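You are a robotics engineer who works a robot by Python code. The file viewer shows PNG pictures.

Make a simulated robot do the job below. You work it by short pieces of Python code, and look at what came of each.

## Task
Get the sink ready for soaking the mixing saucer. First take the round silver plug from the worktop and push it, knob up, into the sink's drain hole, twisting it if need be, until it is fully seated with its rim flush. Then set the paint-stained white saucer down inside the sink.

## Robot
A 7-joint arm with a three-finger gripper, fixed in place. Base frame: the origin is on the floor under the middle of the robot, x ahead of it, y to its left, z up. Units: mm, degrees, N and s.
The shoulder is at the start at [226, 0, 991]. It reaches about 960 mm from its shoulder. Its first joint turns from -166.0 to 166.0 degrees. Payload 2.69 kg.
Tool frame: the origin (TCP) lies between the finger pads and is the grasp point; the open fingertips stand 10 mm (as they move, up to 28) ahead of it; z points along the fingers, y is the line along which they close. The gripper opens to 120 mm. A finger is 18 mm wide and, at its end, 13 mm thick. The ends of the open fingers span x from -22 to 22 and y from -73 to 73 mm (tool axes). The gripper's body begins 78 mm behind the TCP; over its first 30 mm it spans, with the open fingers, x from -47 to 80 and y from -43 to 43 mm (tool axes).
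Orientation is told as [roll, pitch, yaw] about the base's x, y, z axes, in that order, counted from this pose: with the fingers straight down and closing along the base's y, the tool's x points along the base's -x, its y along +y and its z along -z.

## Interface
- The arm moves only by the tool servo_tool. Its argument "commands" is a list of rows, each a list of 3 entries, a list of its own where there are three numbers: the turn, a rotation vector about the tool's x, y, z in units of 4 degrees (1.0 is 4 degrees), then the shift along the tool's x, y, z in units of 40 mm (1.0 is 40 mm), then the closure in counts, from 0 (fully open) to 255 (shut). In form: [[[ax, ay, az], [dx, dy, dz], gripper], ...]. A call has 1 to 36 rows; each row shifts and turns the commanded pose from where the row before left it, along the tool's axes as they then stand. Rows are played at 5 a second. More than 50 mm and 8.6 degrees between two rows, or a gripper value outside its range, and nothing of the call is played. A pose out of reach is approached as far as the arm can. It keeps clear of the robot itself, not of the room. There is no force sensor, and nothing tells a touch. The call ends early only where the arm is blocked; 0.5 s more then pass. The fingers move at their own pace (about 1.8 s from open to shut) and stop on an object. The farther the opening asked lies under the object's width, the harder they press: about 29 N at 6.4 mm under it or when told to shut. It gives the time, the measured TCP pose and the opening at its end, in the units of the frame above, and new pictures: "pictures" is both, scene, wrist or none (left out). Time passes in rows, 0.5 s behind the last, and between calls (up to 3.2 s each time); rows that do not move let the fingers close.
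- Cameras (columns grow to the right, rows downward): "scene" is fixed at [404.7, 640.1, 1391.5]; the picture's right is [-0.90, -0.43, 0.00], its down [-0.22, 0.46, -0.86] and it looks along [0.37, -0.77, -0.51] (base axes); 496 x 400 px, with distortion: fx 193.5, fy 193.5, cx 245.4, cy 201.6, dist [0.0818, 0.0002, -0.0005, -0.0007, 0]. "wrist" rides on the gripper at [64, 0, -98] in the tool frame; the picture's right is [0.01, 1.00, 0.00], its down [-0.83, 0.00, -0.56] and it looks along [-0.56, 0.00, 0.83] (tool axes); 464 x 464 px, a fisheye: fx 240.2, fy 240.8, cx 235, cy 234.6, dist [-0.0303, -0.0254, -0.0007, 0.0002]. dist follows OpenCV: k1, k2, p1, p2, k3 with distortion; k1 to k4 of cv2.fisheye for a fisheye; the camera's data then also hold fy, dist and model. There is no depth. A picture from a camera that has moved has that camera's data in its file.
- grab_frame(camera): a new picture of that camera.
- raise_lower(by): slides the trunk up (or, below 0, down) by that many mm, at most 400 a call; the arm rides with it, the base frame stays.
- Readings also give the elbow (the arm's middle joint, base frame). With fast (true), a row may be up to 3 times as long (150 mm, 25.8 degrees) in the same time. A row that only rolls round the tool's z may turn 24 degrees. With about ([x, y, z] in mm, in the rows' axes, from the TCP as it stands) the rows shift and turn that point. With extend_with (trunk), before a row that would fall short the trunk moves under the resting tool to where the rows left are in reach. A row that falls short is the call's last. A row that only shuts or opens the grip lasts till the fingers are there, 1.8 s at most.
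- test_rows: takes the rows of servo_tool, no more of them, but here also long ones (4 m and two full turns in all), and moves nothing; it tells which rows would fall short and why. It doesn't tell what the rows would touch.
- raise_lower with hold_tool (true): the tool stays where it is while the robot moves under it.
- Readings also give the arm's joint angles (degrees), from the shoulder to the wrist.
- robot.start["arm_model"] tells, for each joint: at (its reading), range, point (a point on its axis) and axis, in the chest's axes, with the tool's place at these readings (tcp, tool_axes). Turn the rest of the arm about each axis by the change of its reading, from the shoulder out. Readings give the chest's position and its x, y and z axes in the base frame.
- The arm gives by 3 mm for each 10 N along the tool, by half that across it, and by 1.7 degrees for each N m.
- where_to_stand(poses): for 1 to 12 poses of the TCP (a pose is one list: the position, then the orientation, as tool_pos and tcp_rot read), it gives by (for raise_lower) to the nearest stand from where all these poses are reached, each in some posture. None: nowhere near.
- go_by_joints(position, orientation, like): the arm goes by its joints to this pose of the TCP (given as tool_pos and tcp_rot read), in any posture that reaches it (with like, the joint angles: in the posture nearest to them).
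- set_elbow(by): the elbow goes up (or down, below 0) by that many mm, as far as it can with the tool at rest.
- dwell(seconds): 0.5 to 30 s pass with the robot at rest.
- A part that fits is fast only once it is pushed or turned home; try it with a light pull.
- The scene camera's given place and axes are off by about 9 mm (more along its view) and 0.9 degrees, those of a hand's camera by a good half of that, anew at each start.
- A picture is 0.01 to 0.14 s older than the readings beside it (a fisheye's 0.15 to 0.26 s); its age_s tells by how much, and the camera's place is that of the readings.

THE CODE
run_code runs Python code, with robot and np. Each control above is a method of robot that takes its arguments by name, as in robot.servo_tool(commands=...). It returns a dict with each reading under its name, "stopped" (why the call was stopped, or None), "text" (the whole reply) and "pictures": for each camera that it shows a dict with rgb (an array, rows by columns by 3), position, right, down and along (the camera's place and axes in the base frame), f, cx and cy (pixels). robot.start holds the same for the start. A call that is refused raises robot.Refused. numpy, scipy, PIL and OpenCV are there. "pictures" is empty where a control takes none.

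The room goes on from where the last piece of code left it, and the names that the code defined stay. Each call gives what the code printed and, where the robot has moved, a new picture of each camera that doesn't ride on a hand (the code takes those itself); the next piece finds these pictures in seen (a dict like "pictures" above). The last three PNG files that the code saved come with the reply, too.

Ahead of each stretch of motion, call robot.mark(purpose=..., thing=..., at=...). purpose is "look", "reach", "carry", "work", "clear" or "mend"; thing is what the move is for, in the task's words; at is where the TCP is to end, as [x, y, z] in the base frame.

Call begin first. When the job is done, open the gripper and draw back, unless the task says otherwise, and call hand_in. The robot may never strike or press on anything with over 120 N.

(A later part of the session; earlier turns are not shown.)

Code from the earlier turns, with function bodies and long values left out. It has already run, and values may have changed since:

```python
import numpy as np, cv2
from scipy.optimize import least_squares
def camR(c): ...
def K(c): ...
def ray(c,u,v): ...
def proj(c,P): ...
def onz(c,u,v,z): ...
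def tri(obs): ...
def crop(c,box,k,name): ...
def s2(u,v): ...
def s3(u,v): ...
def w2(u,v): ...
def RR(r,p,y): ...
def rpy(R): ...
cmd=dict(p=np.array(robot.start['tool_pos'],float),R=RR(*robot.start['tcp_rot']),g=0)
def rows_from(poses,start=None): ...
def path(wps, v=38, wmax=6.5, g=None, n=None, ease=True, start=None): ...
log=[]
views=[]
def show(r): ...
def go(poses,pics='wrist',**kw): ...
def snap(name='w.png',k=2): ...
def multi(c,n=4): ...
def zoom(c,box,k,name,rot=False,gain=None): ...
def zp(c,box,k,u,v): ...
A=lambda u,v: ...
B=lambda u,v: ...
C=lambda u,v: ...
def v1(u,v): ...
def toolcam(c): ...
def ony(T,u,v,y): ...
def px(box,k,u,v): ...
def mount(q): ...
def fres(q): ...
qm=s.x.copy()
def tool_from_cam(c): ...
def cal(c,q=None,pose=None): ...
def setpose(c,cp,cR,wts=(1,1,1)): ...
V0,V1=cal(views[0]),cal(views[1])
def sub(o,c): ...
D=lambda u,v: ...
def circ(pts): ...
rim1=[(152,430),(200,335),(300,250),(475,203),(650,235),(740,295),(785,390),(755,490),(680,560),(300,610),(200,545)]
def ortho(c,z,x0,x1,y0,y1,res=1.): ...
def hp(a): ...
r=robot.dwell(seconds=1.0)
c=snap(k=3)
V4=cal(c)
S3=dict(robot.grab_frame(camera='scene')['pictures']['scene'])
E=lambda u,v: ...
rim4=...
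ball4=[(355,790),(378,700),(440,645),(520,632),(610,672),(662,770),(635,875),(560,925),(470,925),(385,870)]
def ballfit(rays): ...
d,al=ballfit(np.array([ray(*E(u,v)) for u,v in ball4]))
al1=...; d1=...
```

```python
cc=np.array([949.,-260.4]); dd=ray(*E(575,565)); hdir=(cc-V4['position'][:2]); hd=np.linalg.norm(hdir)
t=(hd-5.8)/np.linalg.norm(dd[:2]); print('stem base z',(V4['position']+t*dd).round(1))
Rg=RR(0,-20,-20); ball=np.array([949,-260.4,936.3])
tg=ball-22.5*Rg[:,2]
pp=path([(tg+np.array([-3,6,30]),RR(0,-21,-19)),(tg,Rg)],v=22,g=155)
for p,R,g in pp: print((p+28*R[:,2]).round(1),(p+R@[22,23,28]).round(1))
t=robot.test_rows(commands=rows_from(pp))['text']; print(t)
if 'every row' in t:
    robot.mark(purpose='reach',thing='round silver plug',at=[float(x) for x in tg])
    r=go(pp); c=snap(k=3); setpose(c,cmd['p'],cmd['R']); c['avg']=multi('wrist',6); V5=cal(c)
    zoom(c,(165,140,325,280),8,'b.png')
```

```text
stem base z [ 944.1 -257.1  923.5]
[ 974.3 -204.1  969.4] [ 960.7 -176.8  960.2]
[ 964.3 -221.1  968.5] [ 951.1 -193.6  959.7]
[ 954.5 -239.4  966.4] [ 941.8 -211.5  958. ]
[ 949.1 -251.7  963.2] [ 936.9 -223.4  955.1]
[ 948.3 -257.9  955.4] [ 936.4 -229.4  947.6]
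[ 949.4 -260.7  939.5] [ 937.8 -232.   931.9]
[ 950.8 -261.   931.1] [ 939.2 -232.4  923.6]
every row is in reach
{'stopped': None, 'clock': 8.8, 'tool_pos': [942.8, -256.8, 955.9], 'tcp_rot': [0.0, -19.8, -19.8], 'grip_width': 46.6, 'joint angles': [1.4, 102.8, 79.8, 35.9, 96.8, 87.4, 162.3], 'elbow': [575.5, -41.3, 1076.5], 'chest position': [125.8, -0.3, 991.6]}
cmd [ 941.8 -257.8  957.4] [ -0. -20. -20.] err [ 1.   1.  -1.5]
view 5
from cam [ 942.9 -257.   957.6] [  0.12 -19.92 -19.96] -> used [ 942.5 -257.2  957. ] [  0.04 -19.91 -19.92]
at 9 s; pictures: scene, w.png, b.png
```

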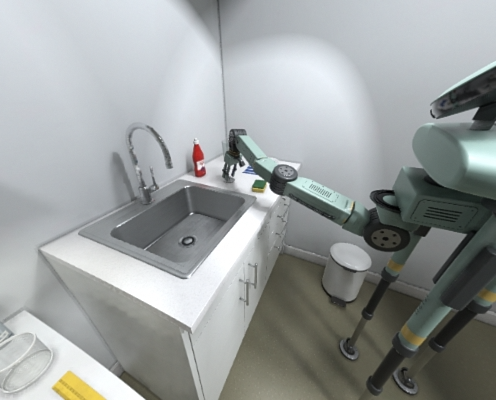

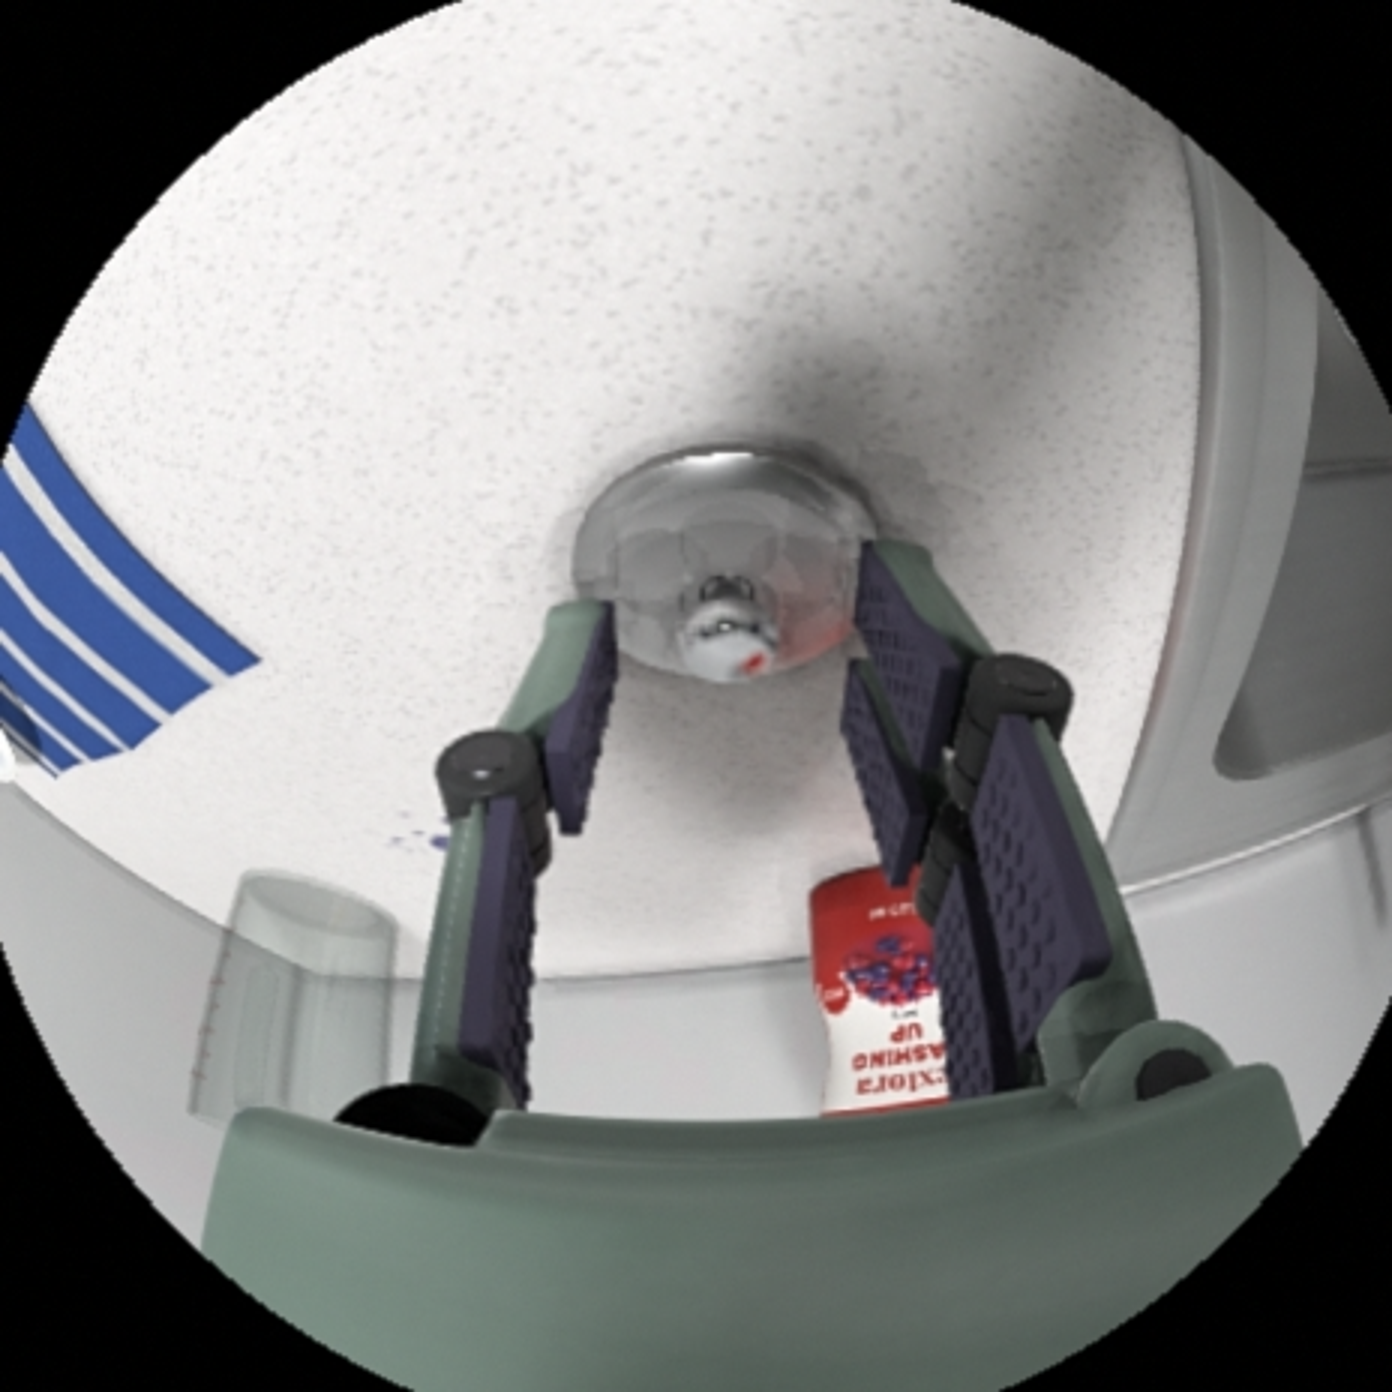

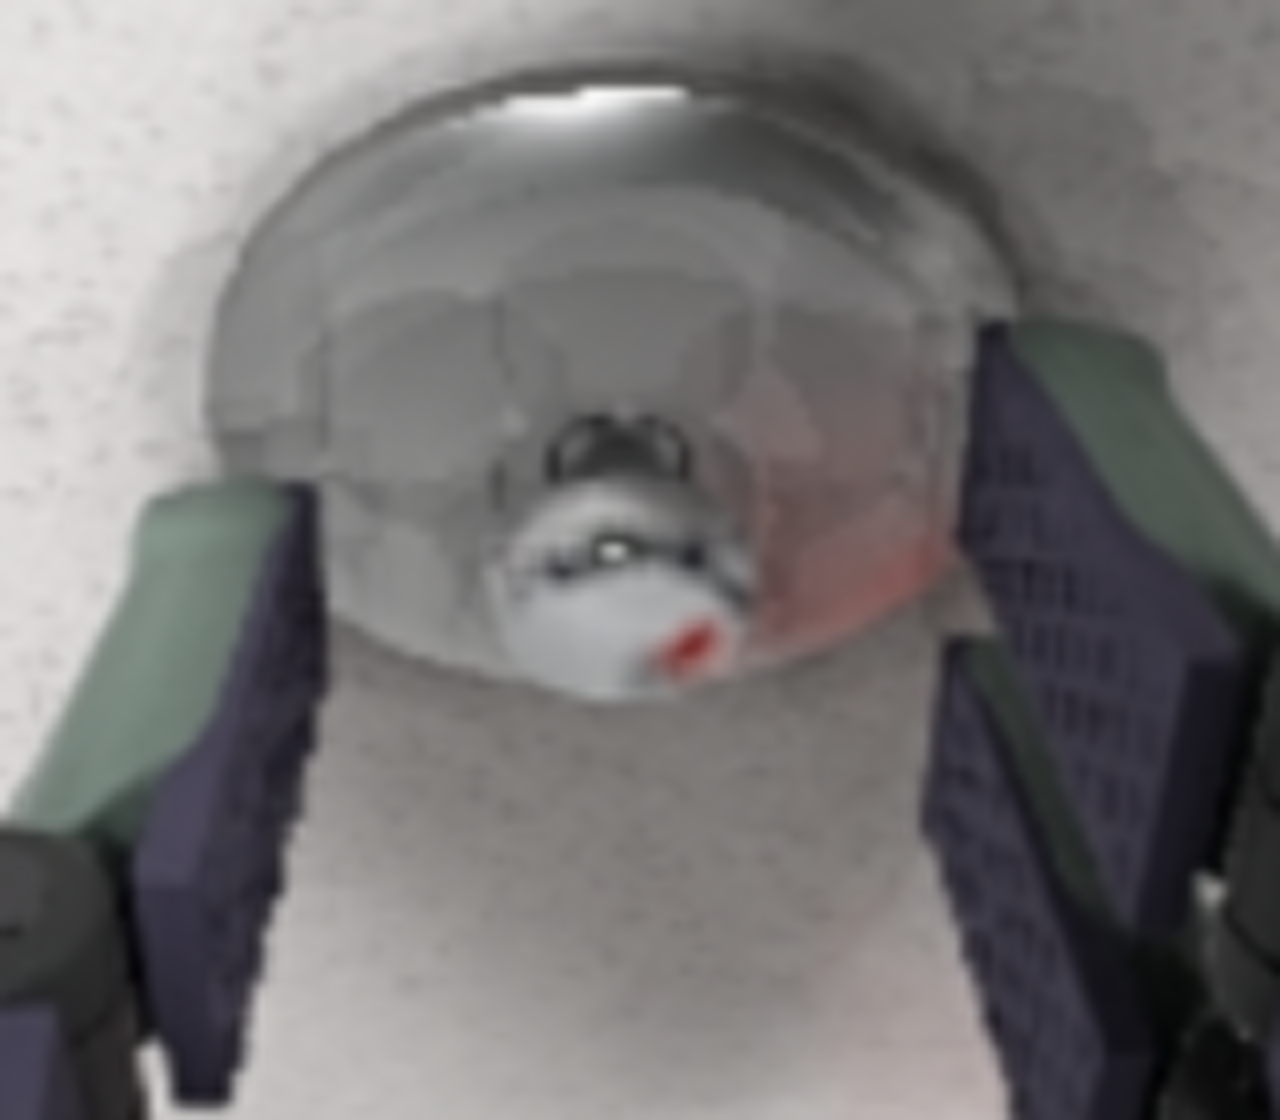

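```python
F=lambda u,v: zp(V5,(165,140),8,u,v)
ball5=[(490,580),(515,520),(570,485),(620,476),(690,492),(740,545),(755,600),(725,660),(680,690),(615,703),(550,685),(505,635)]
rim5=[(205,390),(235,260),(320,160),(450,92),(630,66),(800,95),(930,170),(1010,270),(950,570),(880,622),(780,665),(470,672),(370,630),(222,465)]
d5,al5=ballfit(np.array([ray(*F(u,v)) for u,v in ball5]))
u4=proj(V4,V4['position']+d*100)[0]; u5=proj(V5,V5['position']+d5*100)[0]
Pb,e=tri([(V4,*u4),(V5,*u5)]); print(Pb,e,'r',np.linalg.norm(Pb-V5['position'])*np.sin(al5),np.linalg.norm(Pb-V4['position'])*np.sin(al),'tool',(views[5]['R'].T@(Pb-views[5]['p'])).round(1))
for z in (912,915,918,921):
    cc,e=circ(np.array([onz(*F(u,v),z) for u,v in rim5])); c4,_=circ(np.array([onz(*E(u,v),z) for u,v in rim4]))
    t=((cc[:2]-V5['position'][:2])@d5[:2])/(d5[:2]@d5[:2]); P=V5['position']+t*d5; print(z,cc,e,c4,'ball',P.round(1),(views[5]['R'].T@(P-views[5]['p'])).round(1))
T=mount(qm)
for u,v,s_ in [(315,485,-1),(328,650,-1),(975,325,1),(955,545,1),(945,638,1),(920,815,1)]:
    print(ony(T,*px((165,140),8,u,v),s_*23.8).round(1))
for box in [(880,915,-300,-200),(900,980,-345,-305)]:
  for z in (905,908,911,914):
    a=hp(ortho(V4,z,*box,.25)); b=hp(ortho(V5,z,box[0]-6,box[1]+6,box[2]-6,box[3]+6,.25))
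    m=cv2.matchTemplate(b,a,cv2.TM_CCOEFF_NORMED); i,j=np.unravel_index(m.argmax(),m.shape); print(box,z,m.max().round(2),(24-i)/4,(24-j)/4)
```

```text
[ 950.4 -262.   932.6] [1.1, 1.1] r 9.043966316281647 9.099817336354226 tool [-0.2 -1.8 26. ]
912 [ 952.1 -261.6   34.8] 0.43 [ 952.8 -264.2   34.4] ball [ 951.9 -262.1  930. ] [-0.7 -1.4 29. ]
915 [ 949.4 -260.7   33.8] 0.42 [ 950.9 -262.3   33.7] ball [ 949.2 -261.3  932.4] [ 1.1 -1.5 25.7]
918 [ 946.6 -259.9   32.9] 0.41 [ 949.  -260.4   33. ] ball [ 946.4 -260.4  935. ] [ 3.  -1.7 22.3]
921 [ 943.8 -259.    32. ] 0.39 [ 947.2 -258.5   32.2] ball [ 943.6 -259.5  937.5] [ 4.9 -1.8 18.9]
[  9.3 -23.8  26.5]
[ -5.3 -23.8  27.7]
[20.7 23.8 30.4]
[ 3.3 23.8 29.2]
[-4.6 23.8 28.8]
[-22.   23.8  29.5]
(880, 915, -300, -200) 905 0.93 -0.25 3.5
(880, 915, -300, -200) 908 0.9 -1.0 2.5
(880, 915, -300, -200) 911 0.84 -1.5 1.25
(880, 915, -300, -200) 914 0.73 -2.0 0.25
(900, 980, -345, -305) 905 0.42 0.0 3.75
(900, 980, -345, -305) 908 0.47 -0.75 3.0
(900, 980, -345, -305) 911 0.47 -1.5 2.25
(900, 980, -345, -305) 914 0.46 -2.25 1.5
at 9 s; pictures: none, as the robot has not moved
```

```python
tg=cmd['p']+cmd['R']@np.array([0.3,-1.5,3.6])
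robot.mark(purpose='reach',thing='round silver plug',at=[float(x) for x in tg])
r=go([(tg,Rg,175),(tg,Rg,255),(tg,Rg,255)]); c=snap(k=3); setpose(c,cmd['p'],cmd['R']); c['avg']=multi('wrist',6); V6=cal(c)
zoom(c,(165,140,325,280),8,'b.png')
```

```text
{'stopped': None, 'clock': 10.0, 'tool_pos': [942.8, -258.9, 952.6], 'tcp_rot': [0.0, -19.8, -19.8], 'grip_width': 19.9, 'joint angles': [1.5, 102.5, 80.0, 35.8, 96.8, 87.2, 162.3], 'elbow': [573.3, -42.9, 1074.1], 'chest position': [125.8, -0.5, 991.6]}
cmd [ 942.1 -259.5  954. ] [ -0. -20. -20.] err [ 0.7  0.6 -1.4]
view 6
from cam [ 942.9 -258.9  953.6] [ -0.02 -19.88 -19.97] -> used [ 942.6 -259.1  953.4] [-1.000e-02 -1.989e+01 -1.992e+01]
at 10 s; pictures: scene, w.png, b.png
```

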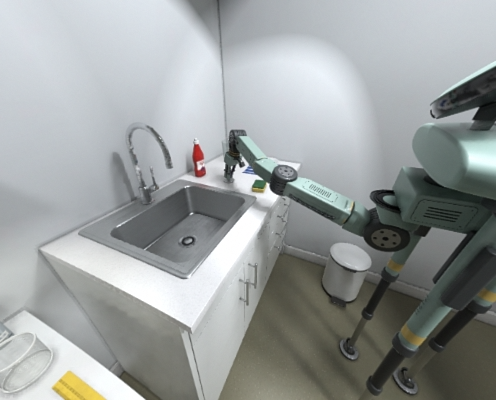

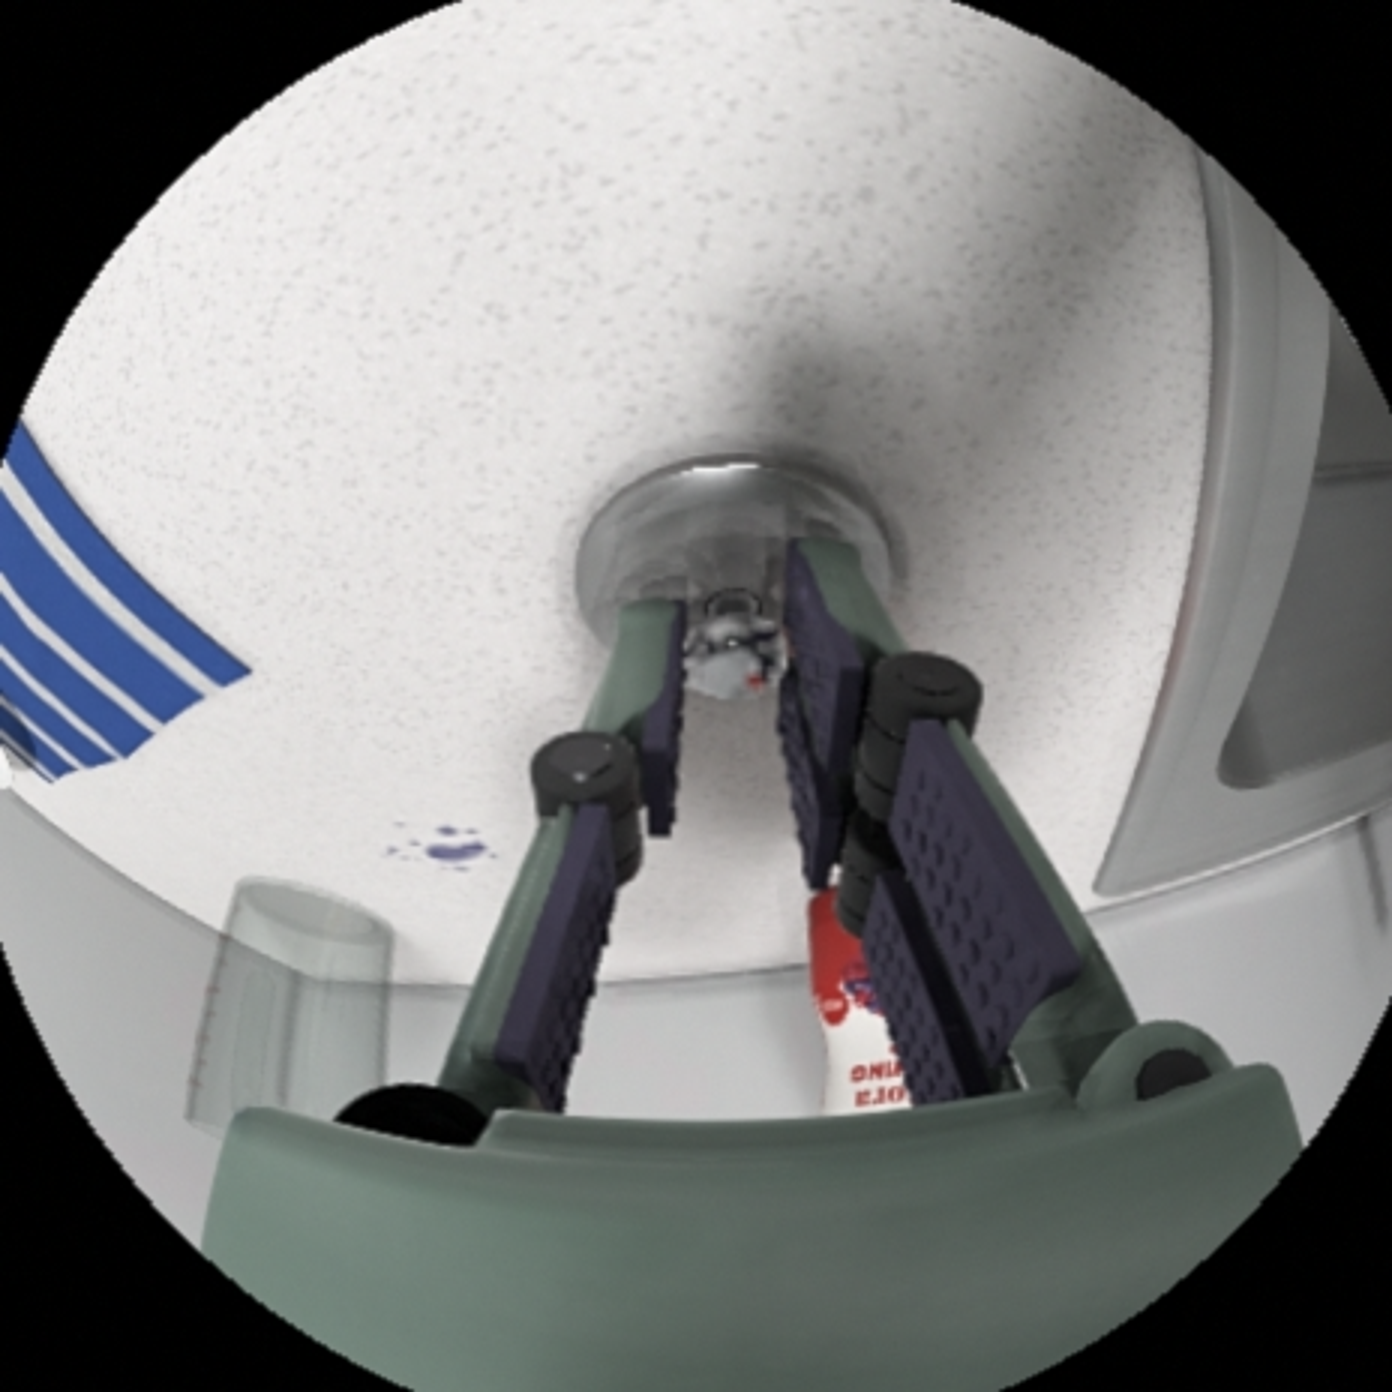

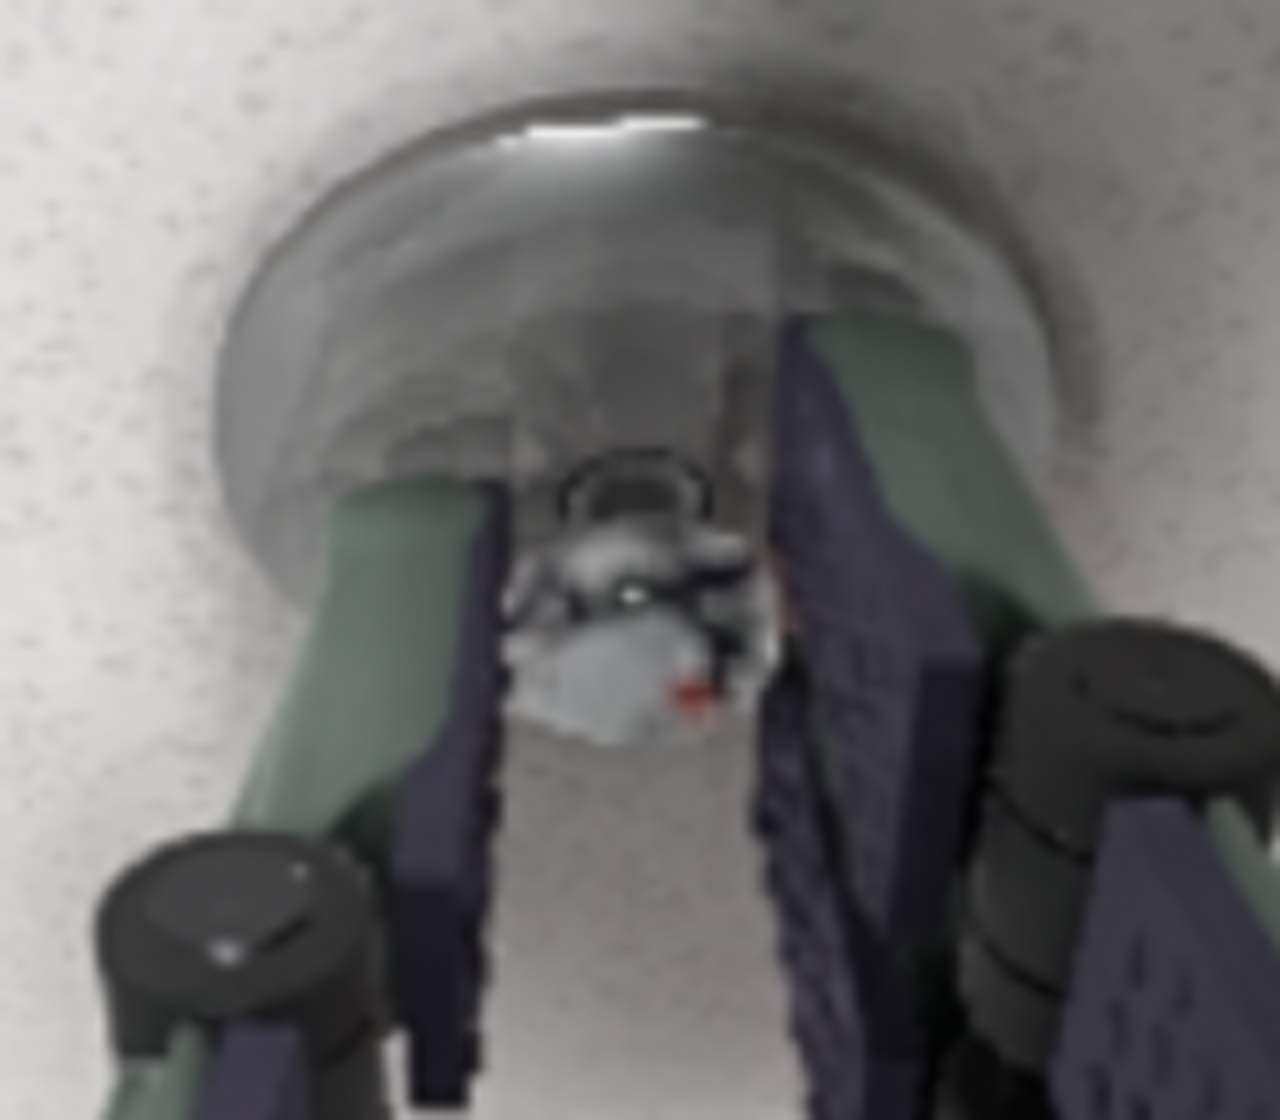

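```python
bt=np.array([0,0,22.5])   # ball in tool frame
def at_ball(b,yaw,tilt=20,roll=0):
    R=RR(roll,-tilt,yaw); return (np.array(b,float)-R@bt,R)
wps=[at_ball((946,-256,968),-19.5),at_ball((940,-170,985),-13),at_ball((938,-50,965),-4),at_ball((945,30,880),2),at_ball((958,75,815),6)]
pp=path(wps,v=34,g=255)
for p,R,g in pp: print((p+R@bt).round(0),(p-235.4*R[:,2]).round(0))
t=robot.test_rows(commands=rows_from(pp))['text']; print(t)
if 'every row' in t:
    robot.mark(purpose='carry',thing='round silver plug',at=[float(x) for x in pp[-1][0]])
    r=go(pp); c=snap(k=3); setpose(c,cmd['p'],cmd['R']); c['avg']=multi('wrist',6); V7=cal(c)
    zoom(c,(165,120,345,280),7,'b.png')
```

```text
[ 948. -261.  947.] [ 865. -231. 1189.]
[ 946. -256.  968.] [ 863. -226. 1211.]
[ 943. -231.  978.] [ 859. -206. 1221.]
[ 941. -192.  984.] [ 855. -170. 1226.]
[ 940. -156.  985.] [ 853. -138. 1227.]
[ 939. -121.  981.] [ 852. -107. 1224.]
[938. -87. 975.] [ 851.  -76. 1217.]
[938. -56. 967.] [ 850.  -49. 1209.]
[939. -30. 953.] [ 850.  -26. 1196.]
[940.  -6. 929.] [ 852.   -5. 1171.]
[943.  15. 899.] [ 855.   14. 1142.]
[946.  36. 872.] [ 858.   32. 1115.]
[951.  55. 846.] [ 863.   49. 1088.]
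[956.  69. 825.] [ 868.   61. 1067.]
[958.  75. 815.] [ 870.   66. 1057.]
every row is in reach
{'stopped': None, 'clock': 13.6, 'tool_pos': [952.1, 74.1, 834.8], 'tcp_rot': [-0.2, -19.8, 6.3], 'grip_width': 19.9, 'joint angles': [-36.8, 91.1, 80.9, 62.4, 103.4, 81.6, 148.3], 'elbow': [535.3, 188.6, 1003.4], 'chest position': [125.8, -0.5, 992.0]}
cmd [950.3  74.2 836.1] [  0. -20.   6.] err [ 1.8 -0.1 -1.3]
view 7
from cam [950.7  72.7 834.8] [ -0.27 -19.87   6.22] -> used [951.   73.7 835.2] [ -0.16 -19.89   6.18]
at 14 s; pictures: scene, w.png, b.png
```

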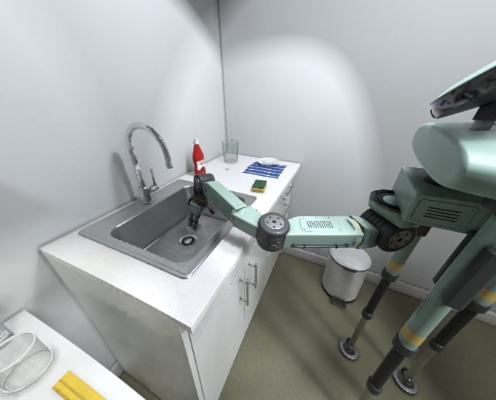

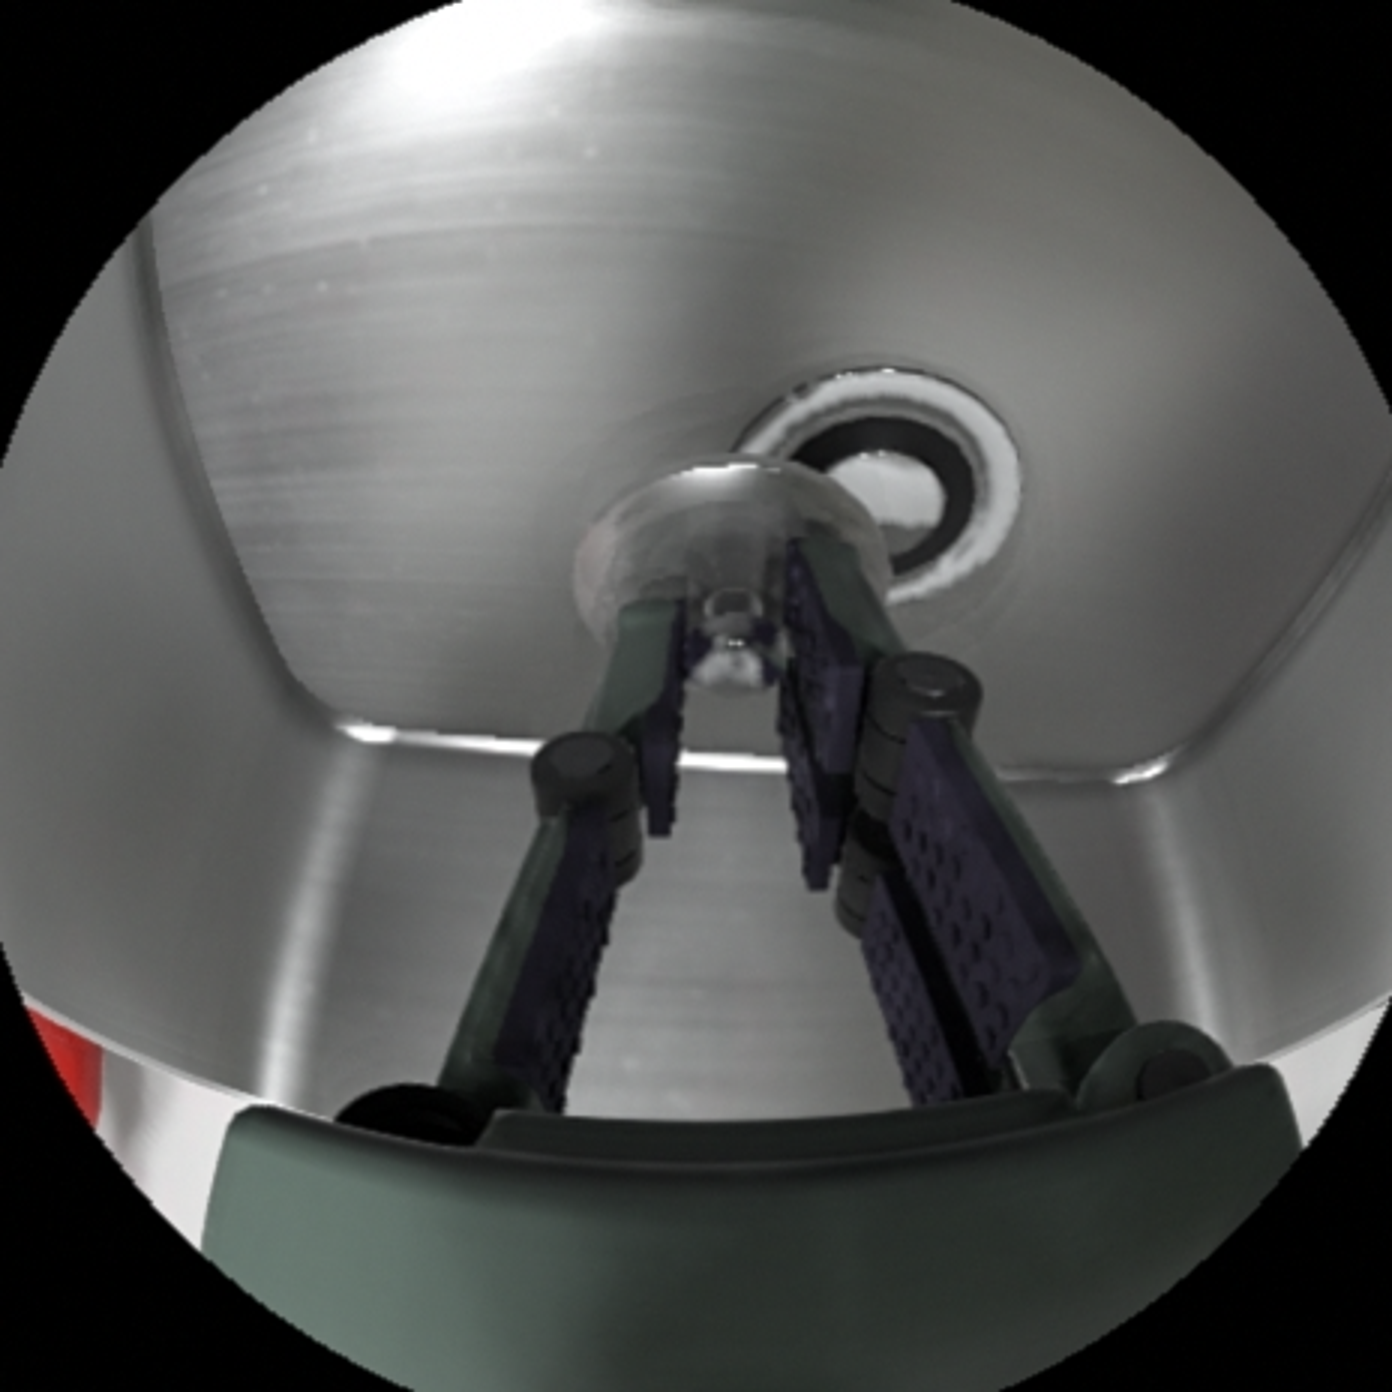

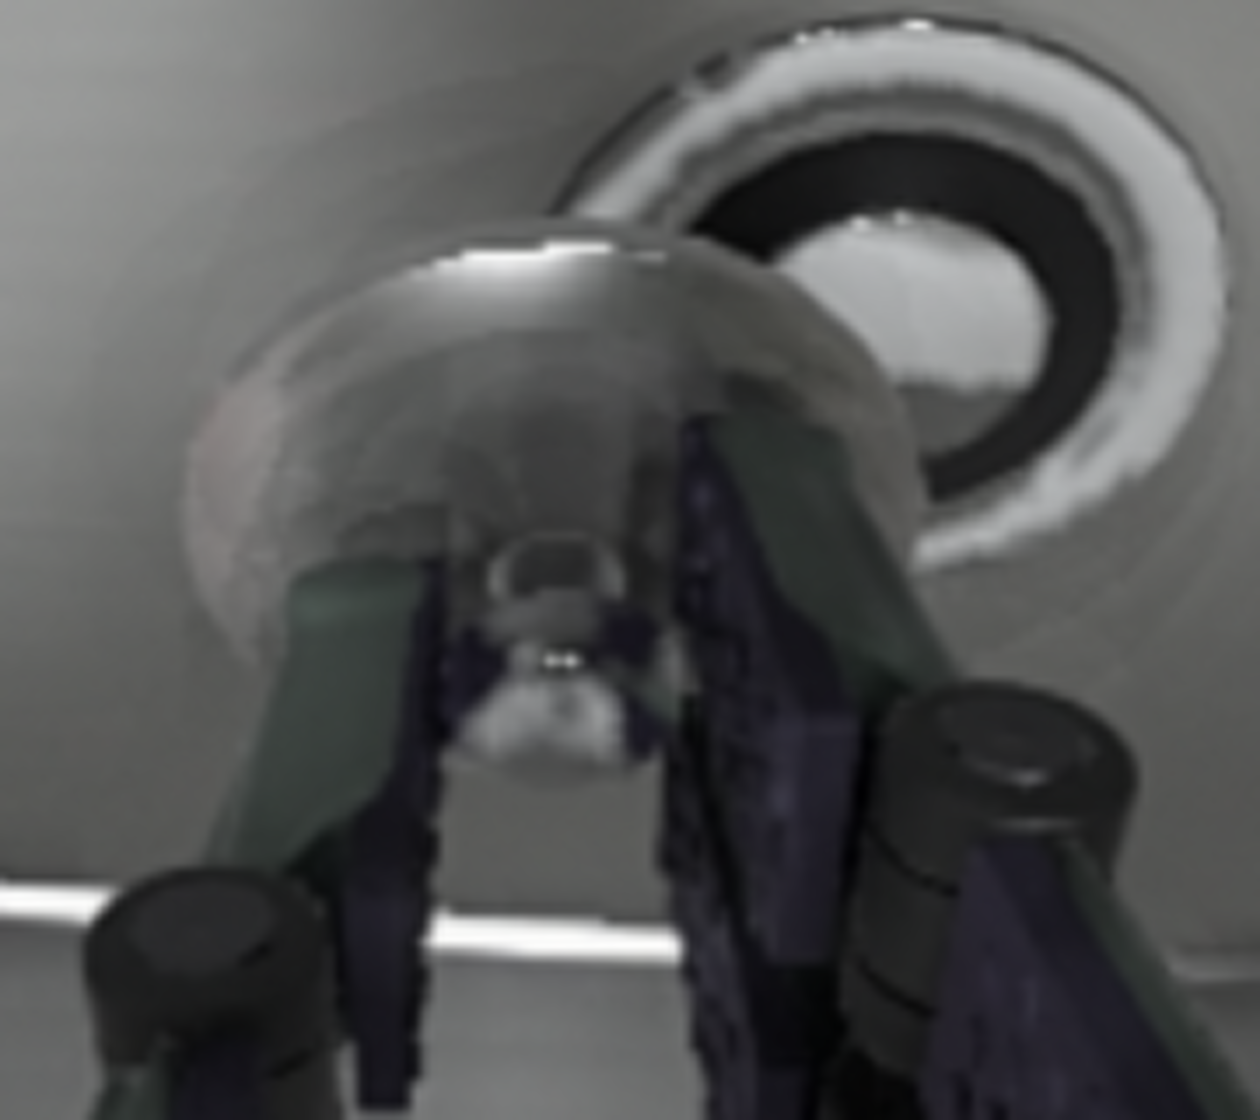

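```python
zoom(views[7],(235,112,350,212),11,'a.png',gain=(10,190)); zoom(views[4],(400,52,450,108),18,'b.png',gain=(10,190))
S4=dict(robot.grab_frame(camera='scene')['pictures']['scene']); S4['avg']=multi('scene',6); zoom(S4,(150,155,330,275),7,'c.png')
```

```text
at 14 s; pictures: a.png, b.png, c.png
```

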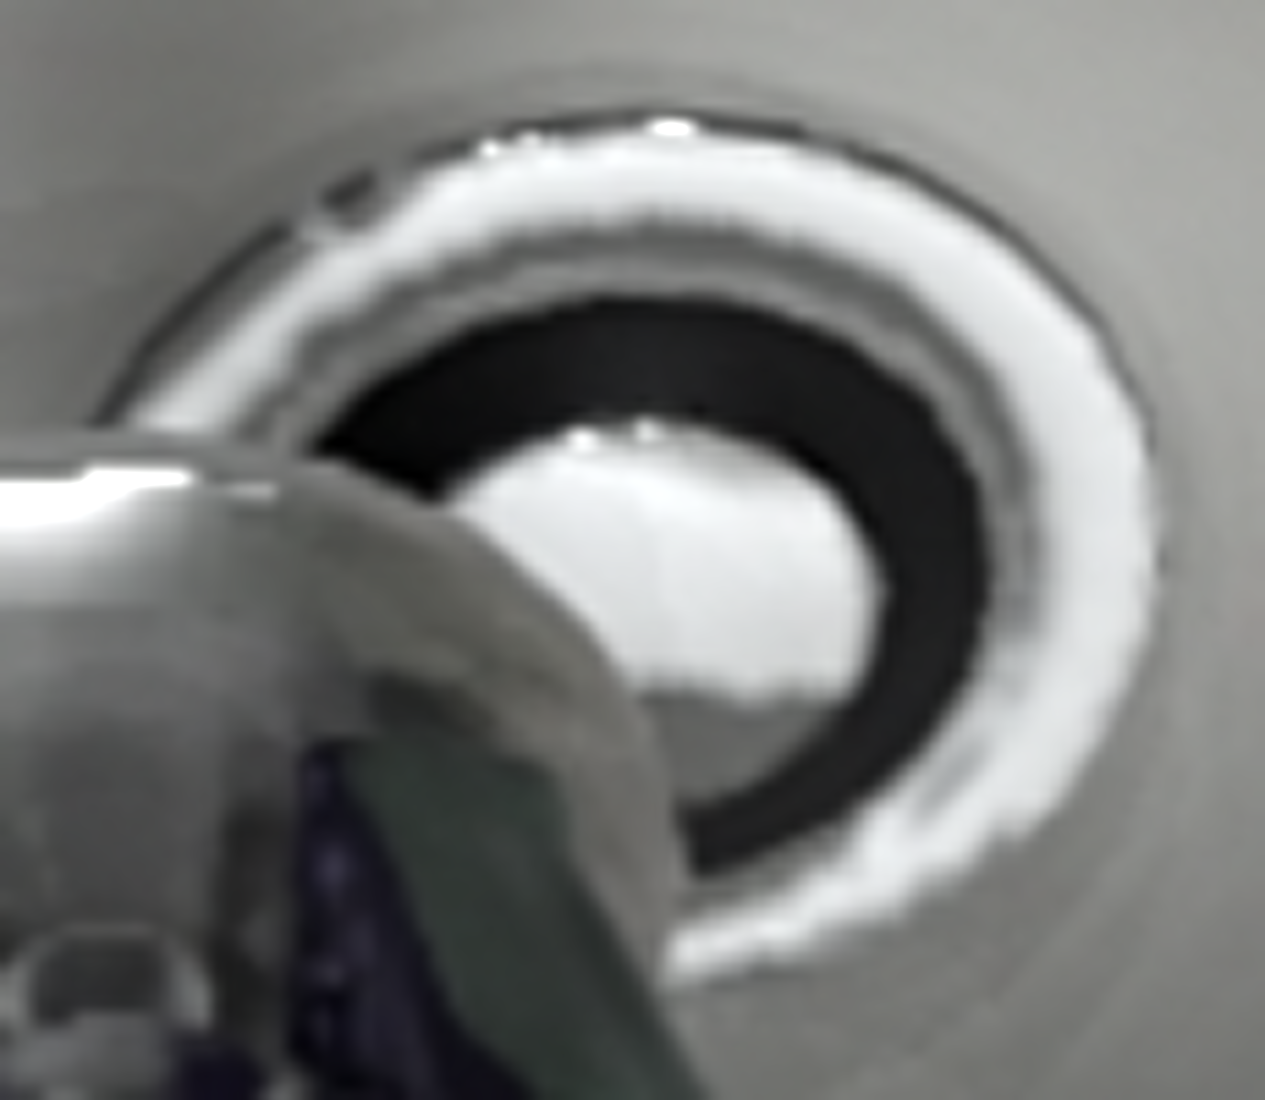

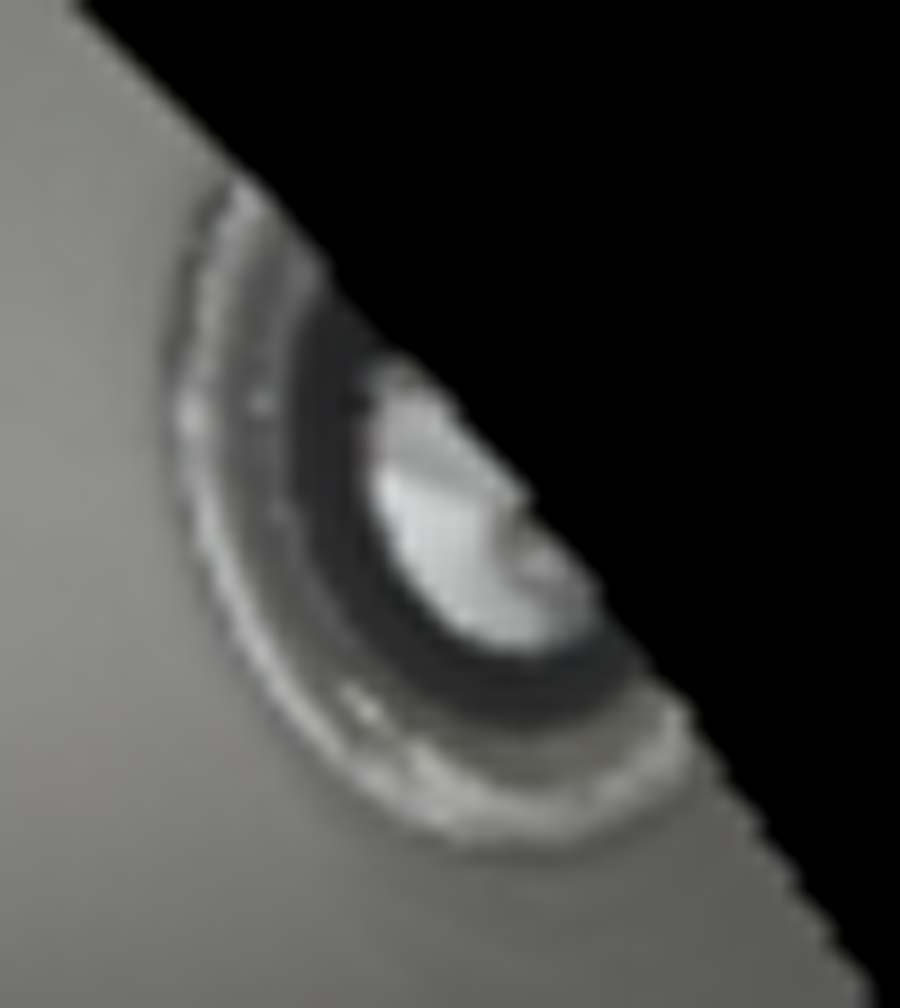

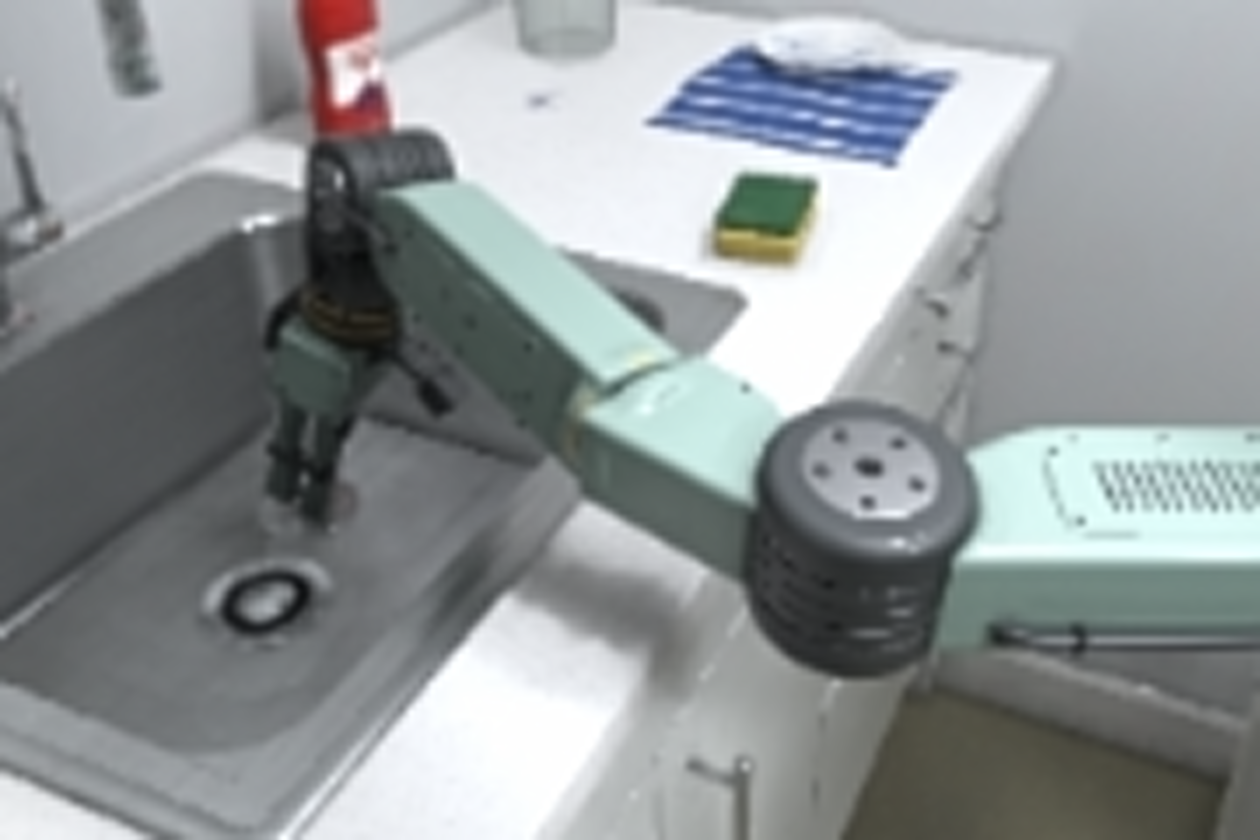

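```python
G=lambda u,v: zp(V7,(235,112),11,u,v); H=lambda u,v: zp(V4,(400,52),18,u,v); B1=lambda u,v: sub(B(u,v),V1)
sets=dict(
 flange=[[G(*a) for a in [(90,425),(200,290),(350,178),(500,125),(670,104),(850,138),(1000,222),(1110,345),(1163,520),(1130,680),(1040,825),(900,915),(760,968),(670,985)]],
   [H(*a) for a in [(215,190),(172,330),(175,480),(225,625),(310,755),(430,835),(540,848),(640,810),(695,765)]],
   [B1(*a) for a in [(228,440),(262,295),(340,218),(450,192),(545,225),(620,315),(668,470),(615,610),(540,675),(460,697),(370,680),(285,610)]]],
 dark=[[G(*a) for a in [(312,445),(400,370),(520,315),(660,293),(800,320),(920,395),(980,510),(985,620),(935,750),(840,830),(705,875)]],
   [H(*a) for a in [(325,285),(290,370),(298,490),(345,610),(430,700),(530,733),(610,705)]],
   [B1(*a) for a in [(312,450),(360,325),(460,280),(570,340),(610,460),(560,590),(460,622),(360,585)]]],
 inner=[[G(*a) for a in [(445,495),(540,437),(660,418),(780,445),(860,520),(885,610),(850,710),(780,778),(685,812)]],
   [H(*a) for a in [(375,375),(368,470),(400,570),(465,635),(530,652),(590,630)]],
   [B1(*a) for a in [(367,460),(395,370),(470,345),(545,390),(562,460),(530,545),(465,568),(395,535)]]])
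for n,L in sets.items():
    al_=sum(L,[])
    s=least_squares(lambda q:[np.hypot(*(onz(*o,q[2])[:2]-q[:2]))-q[3] for o in al_],[972,113,742,30]); print(n,s.x.round(1),s.fun.std().round(2))
    for z in (735,740,745): print('   ',z,[circ(np.array([onz(*o,z) for o in l]))[0] for l in L])
# plug in hand
J=lambda u,v: zp(mount(qm),(165,120),7,u,v); J6=lambda u,v: zp(mount(qm),(165,140),8,u,v)
r7=[J(*a) for a in [(255,680),(200,590),(180,490),(215,395),(300,310),(430,242),(570,217),(690,232),(780,275),(870,370),(920,470),(922,550)]]
r6=[J6(*a) for a in [(300,610),(235,520),(215,410),(250,285),(330,195),(470,118),(650,88),(800,115),(930,190),(1020,290),(1055,400),(1040,500)]]
nt=Rg.T@np.array([0,0,1.])
def planefit(L,n=nt,rad=33.6):
    def f(q):
        out=[]
        for c_,u,v in L:
            d_=ray(c_,u,v); P=c_['position']+d_*((q[:3]-c_['position'])@n)/(d_@n); out.append(np.linalg.norm(P-q[:3])-rad)
        return out
    s=least_squares(f,[5,0,40]); return s.x.round(1),s.fun.std().round(2)
print(planefit(r6),planefit(r7),nt)
pc=planefit(r6)[0]; print('disc centre when on worktop',views[6]['p']+views[6]['R']@pc)
```

```text
flange [976.1 120.5 736.2  46.3] 1.32
    735 [array([976.3, 121.3,  46.6]), array([975.5, 120.6,  46.3]), array([978.2, 122. ,  46.4])]
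    740 [array([972.7, 119.4,  45.2]), array([973.8, 115.9,  45.6]), array([975.4, 117.9,  45.7])]
    745 [array([969. , 117.5,  43.8]), array([972.1, 111.3,  44.8]), array([972.5, 113.8,  45.1])]
dark [975.1 119.5 739.2  31.2] 1.13
    735 [array([977.8, 121.6,  31.7]), array([975.3, 122.1,  31.5]), array([978.8, 123.9,  31.8])]
    740 [array([974.1, 119.7,  30.8]), array([973.5, 117.4,  31. ]), array([975.9, 119.7,  31.4])]
    745 [array([970.4, 117.8,  29.8]), array([971.8, 112.8,  30.5]), array([973.1, 115.6,  31. ])]
inner [976.4 121.3 737.6  20.9] 0.99
    735 [array([978.9, 122.5,  21.6]), array([975.6, 122.5,  21.3]), array([978.7, 123.9,  20.9])]
    740 [array([975.1, 120.5,  21. ]), array([973.9, 117.8,  21. ]), array([975.9, 119.7,  20.6])]
    745 [array([971.4, 118.6,  20.4]), array([972.1, 113.2,  20.7]), array([973.1, 115.6,  20.3])]
(array([ 6.1, -0.3, 39.2]), np.float64(0.49)) (array([ 6.4, -0.4, 37.7]), np.float64(0.7)) [-3.42020143e-01 -1.38777878e-17 -9.39692621e-01]
disc centre when on worktop [ 949.65551467 -261.99027384  914.44831887]
at 14 s; pictures: none, as the robot has not moved
```

```python
pc=np.array([6.2,-0.3,38.8])
def at_disc(b,yaw,tilt=20,roll=0):
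    R=RR(roll,-tilt,yaw); return (np.array(b,float)-R@pc,R)
dr=np.array([975.3,120.0,738.5])
pp=path([at_disc(dr+[-4,-8,32],8),at_disc(dr+[0,0,14],8)],v=20,g=255)
t=robot.test_rows(commands=rows_from(pp))['text']; print(t)
if 'every row' in t:
    robot.mark(purpose='carry',thing='round silver plug',at=[float(x) for x in pp[-1][0]])
    r=go(pp); c=snap(k=3); setpose(c,cmd['p'],cmd['R']); c['avg']=multi('wrist',6); V8=cal(c)
    zoom(c,(165,120,325,260),8,'b.png',gain=(10,190))
```

```text
every row is in reach
{'stopped': None, 'clock': 15.1, 'tool_pos': [967.6, 120.0, 790.7], 'tcp_rot': [0.2, -20.0, 7.8], 'grip_width': 19.9, 'joint angles': [-36.4, 88.2, 82.8, 54.8, 104.6, 77.0, 153.5], 'elbow': [537.4, 186.2, 984.6], 'chest position': [125.9, -0.5, 992.0]}
cmd [967.9 119.3 791.1] [  0. -20.   8.] err [-0.3  0.7 -0.4]
view 8
from cam [968.2 117.5 789.9] [  0.22 -19.85   7.74] -> used [967.9 118.9 790.6] [  0.14 -19.95   7.85]
at 15 s; pictures: scene, w.png, b.png
```

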